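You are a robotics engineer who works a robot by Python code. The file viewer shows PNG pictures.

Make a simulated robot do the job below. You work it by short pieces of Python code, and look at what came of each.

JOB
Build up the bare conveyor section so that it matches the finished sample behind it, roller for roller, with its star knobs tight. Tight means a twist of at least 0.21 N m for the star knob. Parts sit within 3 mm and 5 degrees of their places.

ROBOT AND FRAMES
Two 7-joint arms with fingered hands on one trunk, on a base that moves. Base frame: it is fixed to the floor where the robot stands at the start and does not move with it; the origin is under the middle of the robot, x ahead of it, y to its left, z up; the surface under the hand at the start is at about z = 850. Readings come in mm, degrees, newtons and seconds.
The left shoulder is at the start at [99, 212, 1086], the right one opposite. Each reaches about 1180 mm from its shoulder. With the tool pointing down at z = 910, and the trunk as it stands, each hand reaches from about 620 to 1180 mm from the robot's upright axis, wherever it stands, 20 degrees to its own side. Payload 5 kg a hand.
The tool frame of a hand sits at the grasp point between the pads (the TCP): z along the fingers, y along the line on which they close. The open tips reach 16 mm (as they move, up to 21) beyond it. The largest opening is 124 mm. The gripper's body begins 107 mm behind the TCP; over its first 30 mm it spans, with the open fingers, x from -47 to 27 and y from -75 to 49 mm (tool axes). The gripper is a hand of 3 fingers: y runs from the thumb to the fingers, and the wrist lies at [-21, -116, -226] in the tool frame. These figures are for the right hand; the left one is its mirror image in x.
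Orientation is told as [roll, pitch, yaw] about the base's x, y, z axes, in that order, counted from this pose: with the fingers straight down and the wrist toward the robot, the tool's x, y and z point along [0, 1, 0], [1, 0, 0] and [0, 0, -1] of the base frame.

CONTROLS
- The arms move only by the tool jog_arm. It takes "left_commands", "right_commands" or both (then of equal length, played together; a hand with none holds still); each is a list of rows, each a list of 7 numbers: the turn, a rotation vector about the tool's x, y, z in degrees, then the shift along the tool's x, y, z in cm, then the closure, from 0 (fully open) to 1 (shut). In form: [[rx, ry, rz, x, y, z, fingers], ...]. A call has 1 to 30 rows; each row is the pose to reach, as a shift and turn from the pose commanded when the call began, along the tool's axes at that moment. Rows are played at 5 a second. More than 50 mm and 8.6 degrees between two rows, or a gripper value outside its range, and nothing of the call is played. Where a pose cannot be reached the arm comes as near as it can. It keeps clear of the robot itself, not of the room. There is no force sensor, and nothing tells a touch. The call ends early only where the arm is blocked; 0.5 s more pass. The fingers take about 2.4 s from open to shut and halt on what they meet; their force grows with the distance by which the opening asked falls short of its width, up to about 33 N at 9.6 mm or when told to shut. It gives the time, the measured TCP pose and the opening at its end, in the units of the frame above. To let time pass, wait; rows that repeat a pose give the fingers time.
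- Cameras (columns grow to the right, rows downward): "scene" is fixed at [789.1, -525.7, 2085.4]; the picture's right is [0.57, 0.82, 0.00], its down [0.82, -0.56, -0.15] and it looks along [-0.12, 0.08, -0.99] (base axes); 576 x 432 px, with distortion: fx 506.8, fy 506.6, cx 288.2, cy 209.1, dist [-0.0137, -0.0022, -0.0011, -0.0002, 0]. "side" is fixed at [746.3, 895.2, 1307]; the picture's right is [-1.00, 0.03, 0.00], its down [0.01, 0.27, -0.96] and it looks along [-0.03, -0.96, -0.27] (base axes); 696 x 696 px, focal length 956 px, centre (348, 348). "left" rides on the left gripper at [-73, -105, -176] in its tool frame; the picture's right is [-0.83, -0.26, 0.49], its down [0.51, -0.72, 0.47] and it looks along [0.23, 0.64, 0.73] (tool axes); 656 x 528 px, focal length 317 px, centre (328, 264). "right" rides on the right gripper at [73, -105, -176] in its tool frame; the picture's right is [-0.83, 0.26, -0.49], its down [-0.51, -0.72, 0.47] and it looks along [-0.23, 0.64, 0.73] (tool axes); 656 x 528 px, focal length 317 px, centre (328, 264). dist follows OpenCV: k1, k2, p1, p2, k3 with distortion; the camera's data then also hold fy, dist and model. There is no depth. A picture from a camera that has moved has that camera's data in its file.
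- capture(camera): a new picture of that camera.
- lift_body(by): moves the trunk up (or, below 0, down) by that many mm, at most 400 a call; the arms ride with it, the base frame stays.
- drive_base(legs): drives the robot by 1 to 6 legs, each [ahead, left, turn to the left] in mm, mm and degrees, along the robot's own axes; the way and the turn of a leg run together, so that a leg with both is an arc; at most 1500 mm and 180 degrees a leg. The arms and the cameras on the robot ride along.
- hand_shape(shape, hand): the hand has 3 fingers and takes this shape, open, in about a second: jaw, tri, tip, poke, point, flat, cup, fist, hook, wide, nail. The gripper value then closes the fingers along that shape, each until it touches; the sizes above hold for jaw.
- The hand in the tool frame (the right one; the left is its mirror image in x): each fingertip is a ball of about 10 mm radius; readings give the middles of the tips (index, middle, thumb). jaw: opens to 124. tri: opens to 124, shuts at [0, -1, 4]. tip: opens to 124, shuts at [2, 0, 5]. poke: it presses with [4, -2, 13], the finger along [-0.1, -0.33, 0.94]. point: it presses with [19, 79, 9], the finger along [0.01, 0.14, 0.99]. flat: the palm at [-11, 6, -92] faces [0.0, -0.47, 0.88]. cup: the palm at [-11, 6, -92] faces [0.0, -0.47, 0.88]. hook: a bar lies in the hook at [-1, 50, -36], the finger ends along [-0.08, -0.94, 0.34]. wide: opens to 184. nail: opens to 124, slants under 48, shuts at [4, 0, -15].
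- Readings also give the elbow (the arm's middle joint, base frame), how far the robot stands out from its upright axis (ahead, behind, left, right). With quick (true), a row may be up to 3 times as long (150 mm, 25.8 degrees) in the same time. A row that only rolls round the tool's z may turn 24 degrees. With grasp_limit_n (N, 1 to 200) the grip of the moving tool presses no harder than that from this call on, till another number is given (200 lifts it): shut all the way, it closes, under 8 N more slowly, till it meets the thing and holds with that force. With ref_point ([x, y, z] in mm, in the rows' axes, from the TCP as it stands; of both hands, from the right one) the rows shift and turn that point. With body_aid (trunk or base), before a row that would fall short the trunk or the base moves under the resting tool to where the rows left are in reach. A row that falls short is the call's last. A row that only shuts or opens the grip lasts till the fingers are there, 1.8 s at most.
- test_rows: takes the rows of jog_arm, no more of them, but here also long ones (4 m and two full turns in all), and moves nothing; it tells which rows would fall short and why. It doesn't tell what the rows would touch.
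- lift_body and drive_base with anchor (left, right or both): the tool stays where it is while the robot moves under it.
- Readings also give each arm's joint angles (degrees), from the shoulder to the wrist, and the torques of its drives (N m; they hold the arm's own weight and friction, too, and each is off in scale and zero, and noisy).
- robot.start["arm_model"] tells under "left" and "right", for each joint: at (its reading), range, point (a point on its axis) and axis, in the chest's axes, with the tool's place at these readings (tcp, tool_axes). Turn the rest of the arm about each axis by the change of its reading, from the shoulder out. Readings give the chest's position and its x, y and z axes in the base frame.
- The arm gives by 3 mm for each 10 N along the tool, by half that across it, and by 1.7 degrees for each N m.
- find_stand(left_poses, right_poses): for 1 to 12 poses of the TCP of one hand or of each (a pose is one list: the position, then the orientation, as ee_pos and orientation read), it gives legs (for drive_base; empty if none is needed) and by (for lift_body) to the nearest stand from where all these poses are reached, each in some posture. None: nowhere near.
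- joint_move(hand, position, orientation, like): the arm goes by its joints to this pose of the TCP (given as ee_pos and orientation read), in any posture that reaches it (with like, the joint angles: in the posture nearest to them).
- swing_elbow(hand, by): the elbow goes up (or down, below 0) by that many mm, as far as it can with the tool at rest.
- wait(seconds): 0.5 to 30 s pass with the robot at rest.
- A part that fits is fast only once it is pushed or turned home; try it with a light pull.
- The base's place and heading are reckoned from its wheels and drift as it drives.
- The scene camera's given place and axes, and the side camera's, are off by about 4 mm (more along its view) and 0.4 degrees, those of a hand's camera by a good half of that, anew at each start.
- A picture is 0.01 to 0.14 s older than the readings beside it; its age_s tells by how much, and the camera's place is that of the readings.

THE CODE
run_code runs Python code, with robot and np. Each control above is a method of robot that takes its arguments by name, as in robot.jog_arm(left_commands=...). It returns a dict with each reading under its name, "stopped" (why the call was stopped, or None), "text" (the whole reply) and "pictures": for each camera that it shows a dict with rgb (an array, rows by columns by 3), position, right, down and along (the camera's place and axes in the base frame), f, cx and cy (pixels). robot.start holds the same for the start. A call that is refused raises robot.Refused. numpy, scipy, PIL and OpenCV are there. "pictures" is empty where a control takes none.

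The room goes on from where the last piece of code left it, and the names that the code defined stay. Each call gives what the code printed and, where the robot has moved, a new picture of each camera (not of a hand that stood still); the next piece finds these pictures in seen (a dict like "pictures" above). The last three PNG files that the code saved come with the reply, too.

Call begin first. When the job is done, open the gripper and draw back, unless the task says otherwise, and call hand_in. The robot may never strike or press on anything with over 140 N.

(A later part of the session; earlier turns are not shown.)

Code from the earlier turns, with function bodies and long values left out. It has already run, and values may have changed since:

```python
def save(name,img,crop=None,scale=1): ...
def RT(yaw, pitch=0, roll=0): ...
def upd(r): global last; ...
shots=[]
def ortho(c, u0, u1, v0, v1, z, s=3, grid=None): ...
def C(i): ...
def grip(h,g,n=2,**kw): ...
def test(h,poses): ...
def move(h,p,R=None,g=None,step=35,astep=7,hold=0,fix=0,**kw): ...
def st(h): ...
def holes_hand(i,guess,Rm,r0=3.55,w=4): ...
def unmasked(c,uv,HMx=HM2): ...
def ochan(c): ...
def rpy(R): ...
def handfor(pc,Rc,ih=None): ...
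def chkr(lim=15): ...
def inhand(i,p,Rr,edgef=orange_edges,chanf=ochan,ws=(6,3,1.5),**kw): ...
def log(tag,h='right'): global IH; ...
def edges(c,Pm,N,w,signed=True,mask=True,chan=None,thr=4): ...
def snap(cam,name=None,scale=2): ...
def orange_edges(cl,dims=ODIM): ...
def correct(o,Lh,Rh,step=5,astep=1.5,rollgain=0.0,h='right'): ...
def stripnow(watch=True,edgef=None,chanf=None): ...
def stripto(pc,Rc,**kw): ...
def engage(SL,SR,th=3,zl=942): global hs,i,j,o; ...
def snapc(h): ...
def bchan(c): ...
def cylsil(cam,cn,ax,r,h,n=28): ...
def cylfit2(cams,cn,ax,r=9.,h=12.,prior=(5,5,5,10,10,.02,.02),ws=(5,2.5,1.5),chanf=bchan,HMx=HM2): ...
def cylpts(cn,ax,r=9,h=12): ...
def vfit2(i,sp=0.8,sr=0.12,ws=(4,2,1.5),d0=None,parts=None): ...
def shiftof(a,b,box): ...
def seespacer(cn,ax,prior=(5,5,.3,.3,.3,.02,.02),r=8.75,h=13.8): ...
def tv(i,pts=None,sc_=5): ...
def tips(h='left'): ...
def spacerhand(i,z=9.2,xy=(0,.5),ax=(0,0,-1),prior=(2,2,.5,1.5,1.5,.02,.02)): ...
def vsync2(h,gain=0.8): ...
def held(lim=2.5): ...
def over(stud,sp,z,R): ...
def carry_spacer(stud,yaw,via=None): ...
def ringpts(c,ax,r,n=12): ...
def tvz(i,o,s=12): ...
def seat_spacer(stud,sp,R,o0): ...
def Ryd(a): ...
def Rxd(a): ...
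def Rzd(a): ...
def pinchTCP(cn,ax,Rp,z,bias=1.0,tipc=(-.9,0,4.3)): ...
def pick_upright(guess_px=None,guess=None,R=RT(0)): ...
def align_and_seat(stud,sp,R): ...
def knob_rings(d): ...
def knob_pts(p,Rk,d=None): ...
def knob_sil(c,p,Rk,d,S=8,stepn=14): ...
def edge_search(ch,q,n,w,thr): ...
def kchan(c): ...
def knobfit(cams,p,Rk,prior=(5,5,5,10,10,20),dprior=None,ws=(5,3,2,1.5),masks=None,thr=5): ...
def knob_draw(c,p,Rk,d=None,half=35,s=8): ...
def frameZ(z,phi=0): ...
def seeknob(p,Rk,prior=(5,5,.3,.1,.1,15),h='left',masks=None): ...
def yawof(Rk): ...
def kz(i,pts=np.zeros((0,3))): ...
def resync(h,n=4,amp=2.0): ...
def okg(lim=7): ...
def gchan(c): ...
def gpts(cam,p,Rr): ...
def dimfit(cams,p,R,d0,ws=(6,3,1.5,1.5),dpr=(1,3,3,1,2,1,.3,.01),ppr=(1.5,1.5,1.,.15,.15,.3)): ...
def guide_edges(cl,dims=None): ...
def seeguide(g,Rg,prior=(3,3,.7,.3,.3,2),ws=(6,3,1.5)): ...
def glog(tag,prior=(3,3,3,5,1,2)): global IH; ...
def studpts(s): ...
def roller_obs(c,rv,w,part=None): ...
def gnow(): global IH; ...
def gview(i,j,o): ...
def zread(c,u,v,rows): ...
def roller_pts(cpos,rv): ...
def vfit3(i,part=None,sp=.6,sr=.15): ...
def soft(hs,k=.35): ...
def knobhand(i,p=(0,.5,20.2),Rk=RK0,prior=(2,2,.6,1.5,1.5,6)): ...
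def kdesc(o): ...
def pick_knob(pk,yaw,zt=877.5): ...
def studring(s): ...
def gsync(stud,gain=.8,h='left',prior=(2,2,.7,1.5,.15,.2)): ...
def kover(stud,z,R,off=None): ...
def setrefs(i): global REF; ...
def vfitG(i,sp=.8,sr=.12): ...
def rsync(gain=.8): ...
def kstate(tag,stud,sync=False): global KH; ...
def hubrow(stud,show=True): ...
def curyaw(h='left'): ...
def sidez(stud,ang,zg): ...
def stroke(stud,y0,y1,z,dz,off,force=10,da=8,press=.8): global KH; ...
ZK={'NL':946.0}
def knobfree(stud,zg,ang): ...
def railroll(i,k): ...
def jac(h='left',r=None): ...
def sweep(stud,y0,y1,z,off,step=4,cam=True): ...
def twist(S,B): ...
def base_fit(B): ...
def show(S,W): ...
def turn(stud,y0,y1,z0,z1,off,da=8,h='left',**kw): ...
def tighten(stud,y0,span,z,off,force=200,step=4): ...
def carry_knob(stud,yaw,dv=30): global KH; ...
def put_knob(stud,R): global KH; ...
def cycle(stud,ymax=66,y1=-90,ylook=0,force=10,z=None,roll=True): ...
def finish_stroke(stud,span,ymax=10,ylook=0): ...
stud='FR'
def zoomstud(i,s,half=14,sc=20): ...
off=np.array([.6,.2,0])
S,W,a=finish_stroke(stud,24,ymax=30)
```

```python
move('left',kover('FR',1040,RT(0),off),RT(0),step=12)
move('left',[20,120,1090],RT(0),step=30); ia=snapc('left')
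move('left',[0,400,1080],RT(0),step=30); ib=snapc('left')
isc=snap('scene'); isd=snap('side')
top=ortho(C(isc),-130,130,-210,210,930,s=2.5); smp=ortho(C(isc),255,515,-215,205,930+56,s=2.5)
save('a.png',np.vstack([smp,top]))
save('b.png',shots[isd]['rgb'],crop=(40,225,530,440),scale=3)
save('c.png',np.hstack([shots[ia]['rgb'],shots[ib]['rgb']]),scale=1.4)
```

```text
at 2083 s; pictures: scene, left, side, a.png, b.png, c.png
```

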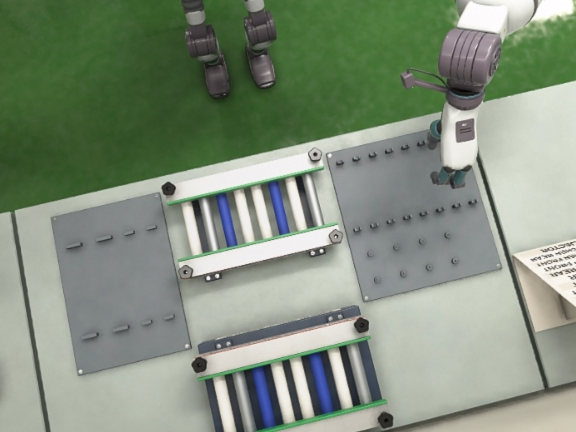

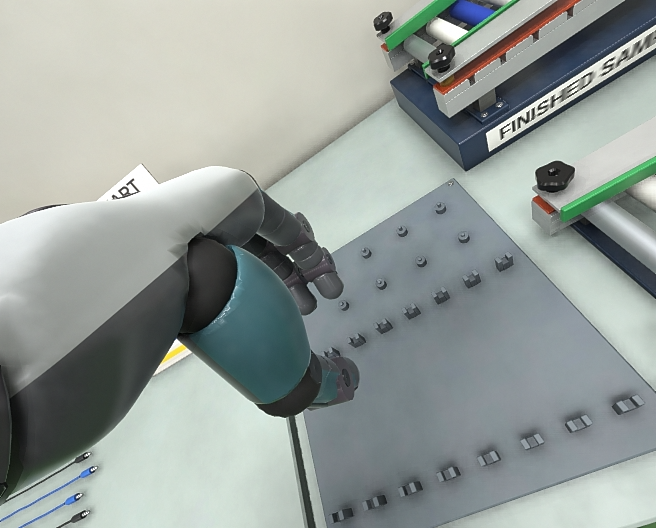

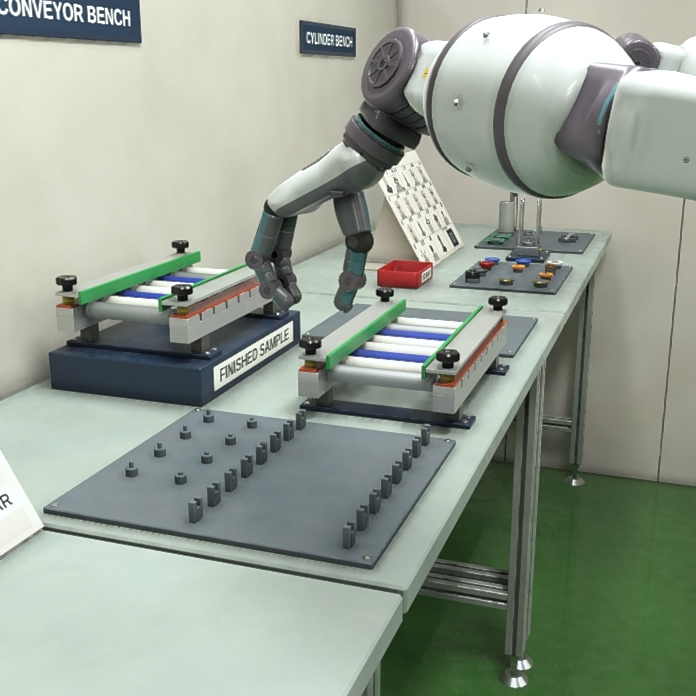

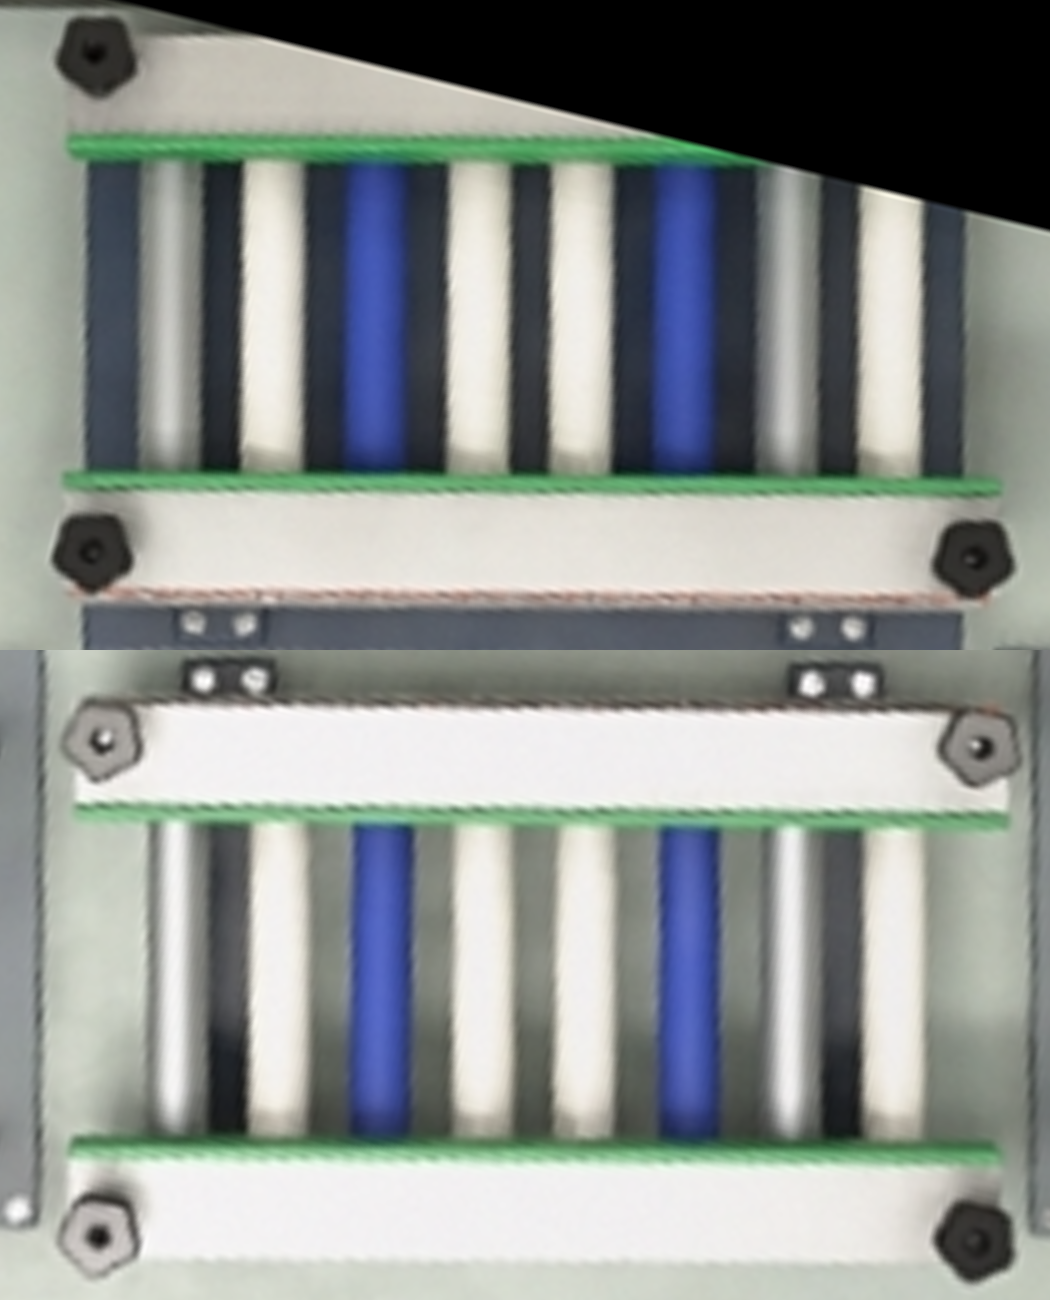

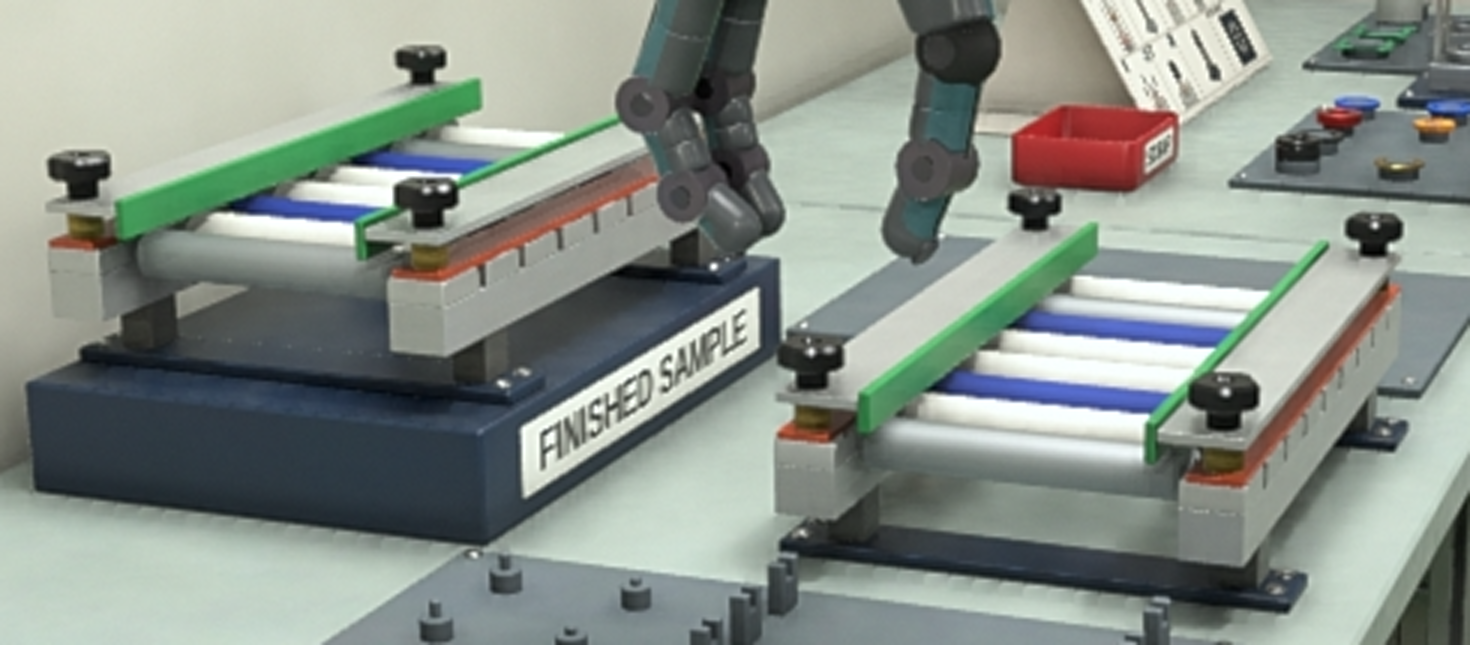

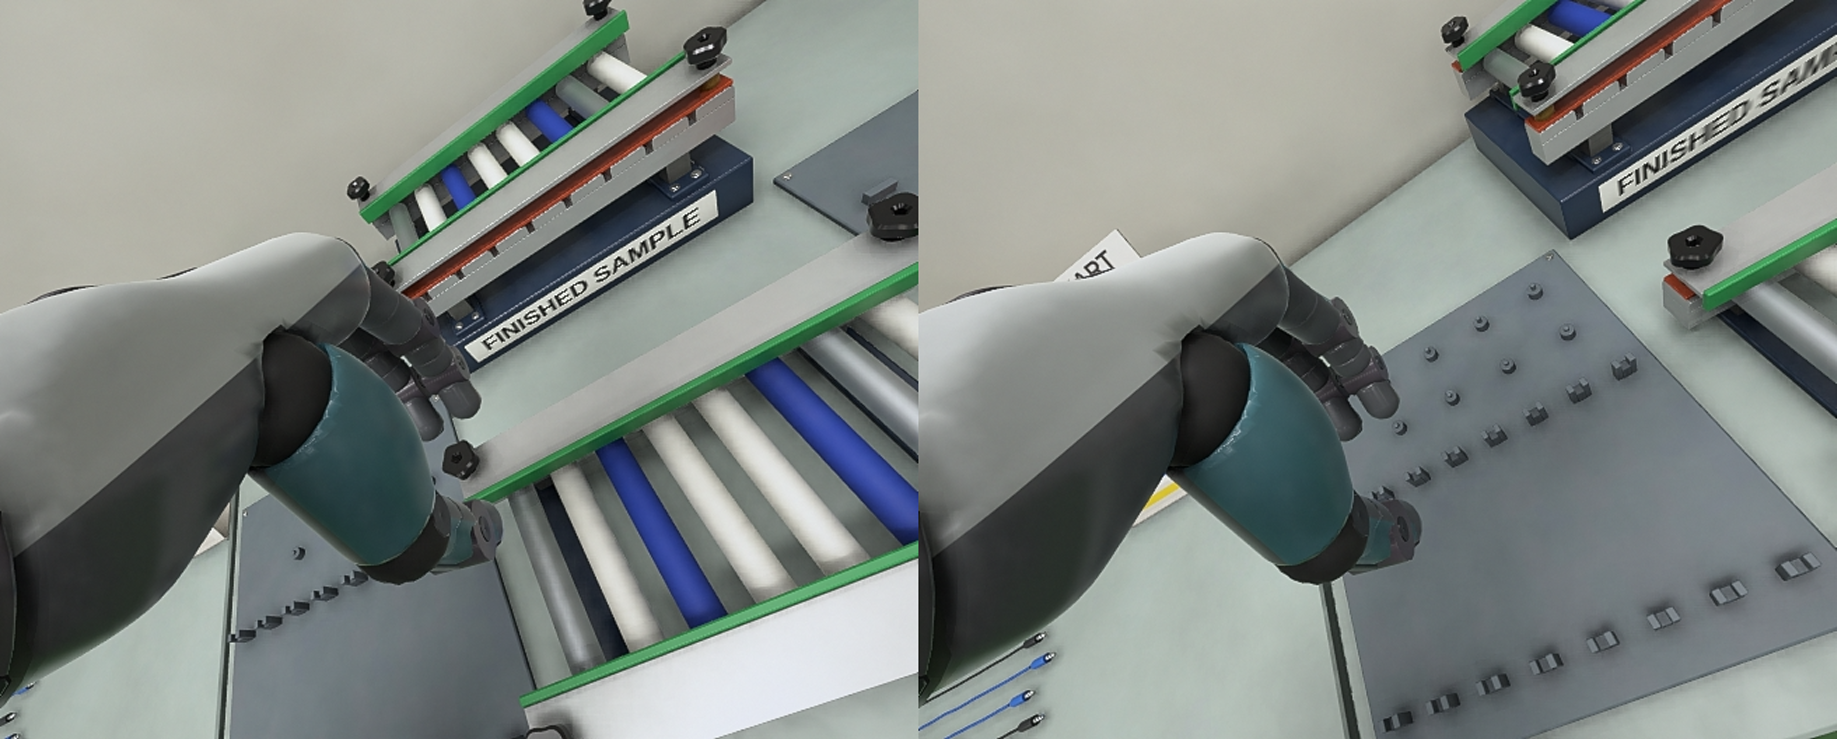

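```python
print(test('left',[([-150,450,1130],RT(0))]))
move('left',[-150,450,1130],RT(0),step=25)
grip('left',0.0,4); grip('right',0.0,4); upd(robot.wait(seconds=2)); st('left'); st('right')
isd=snap('side'); save('b.png',shots[isd]['rgb'],crop=(40,225,530,440),scale=3)
```

```text
every row is in reach
left fingertips at the last pose, as now bent (base frame): [[653.0, -47.0, 1125.0], [662.0, -24.0, 1125.0], [598.0, -14.0, 1127.0]]
left p [-148.2  451.1 1129.3] err [ 1.5  1.1 -0.5] rpy [0. 0. 0.] gap 121.4 q [120  83 -78 123  74 -74  43]
right p [-141.  -520.3 1118.7] err [-0.9 -0.4 -1.2] rpy [ 0.2  0.1 -0.2] gap 116.9 q [115  90 -76 108  82 -66  19]
at 2097 s; pictures: scene, right, left, side, b.png
```

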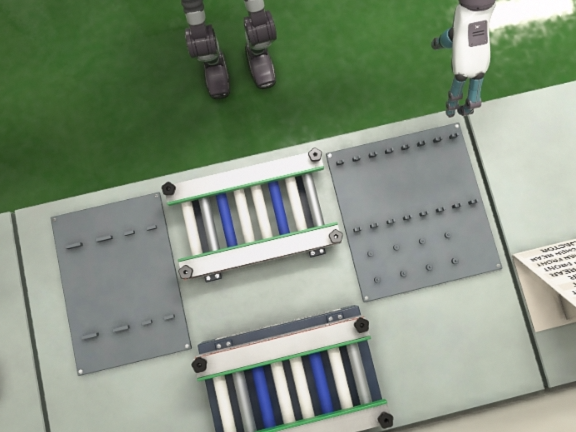

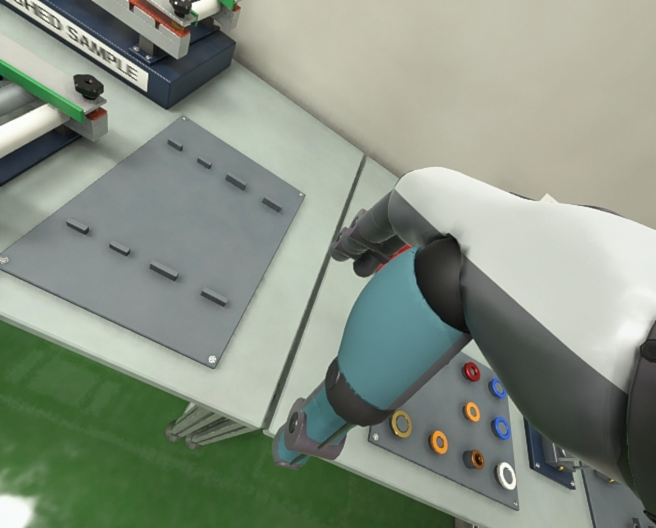

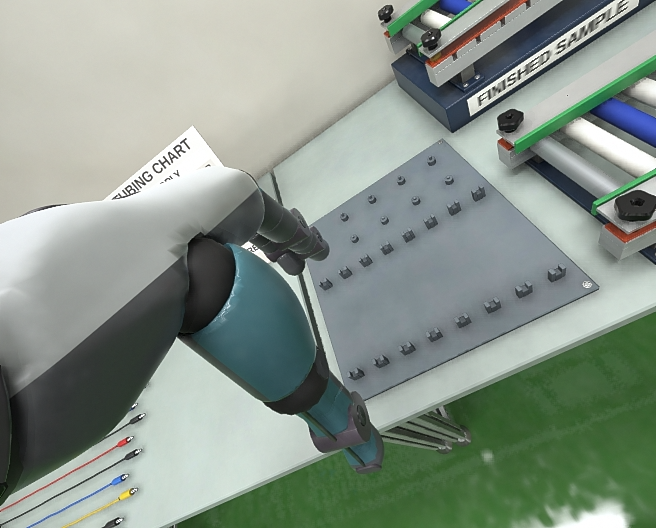

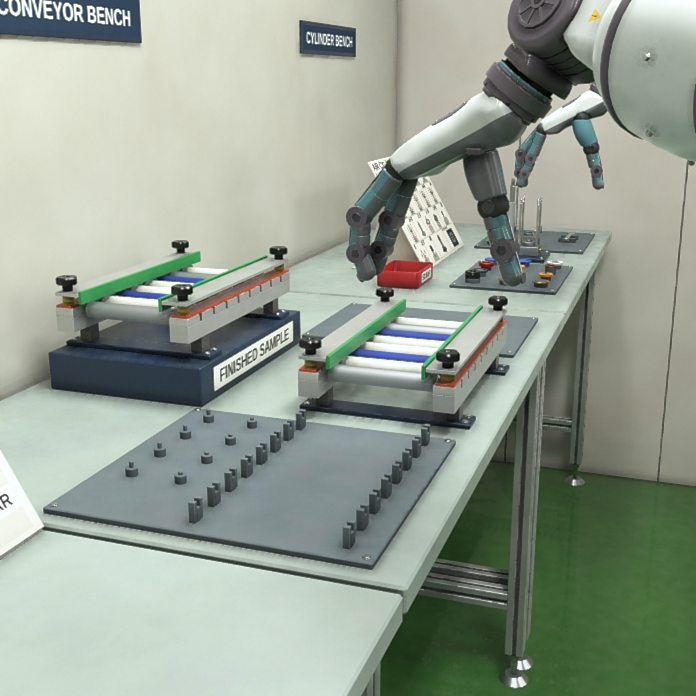

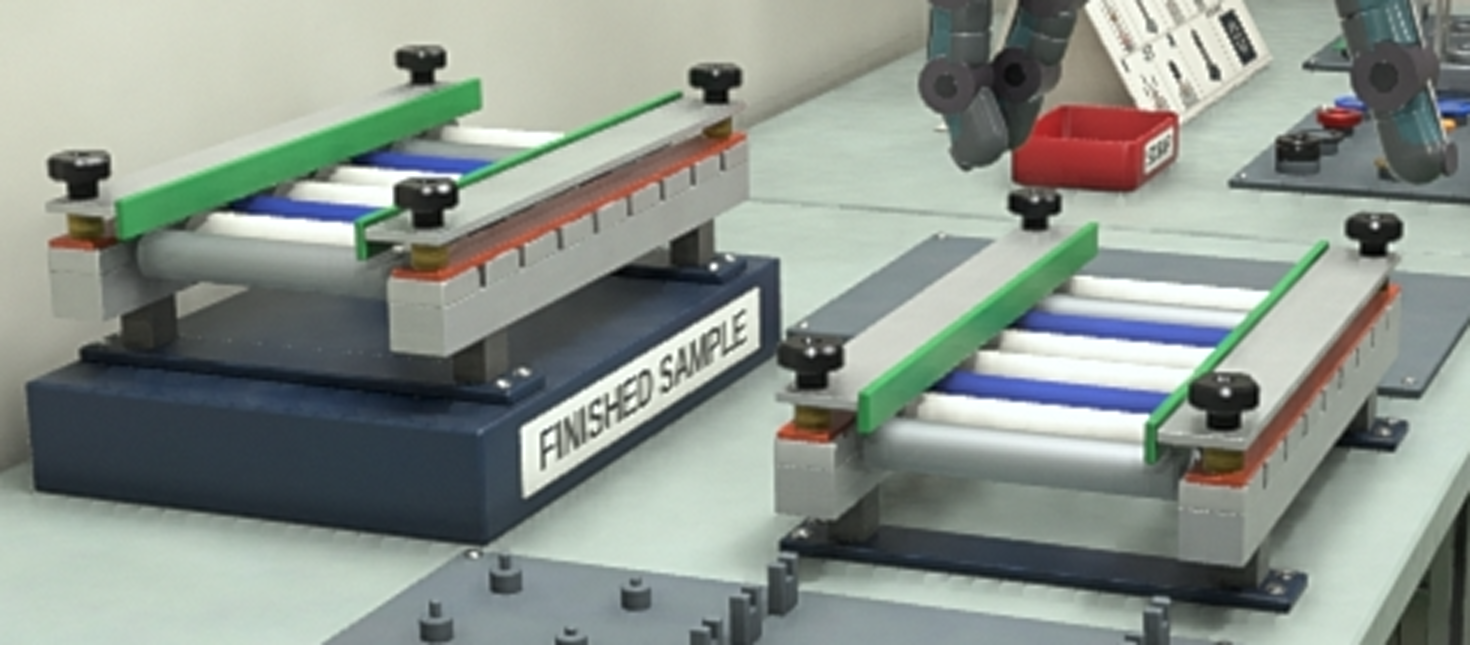

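Request:
hand_in()

```text
Handed in.
```

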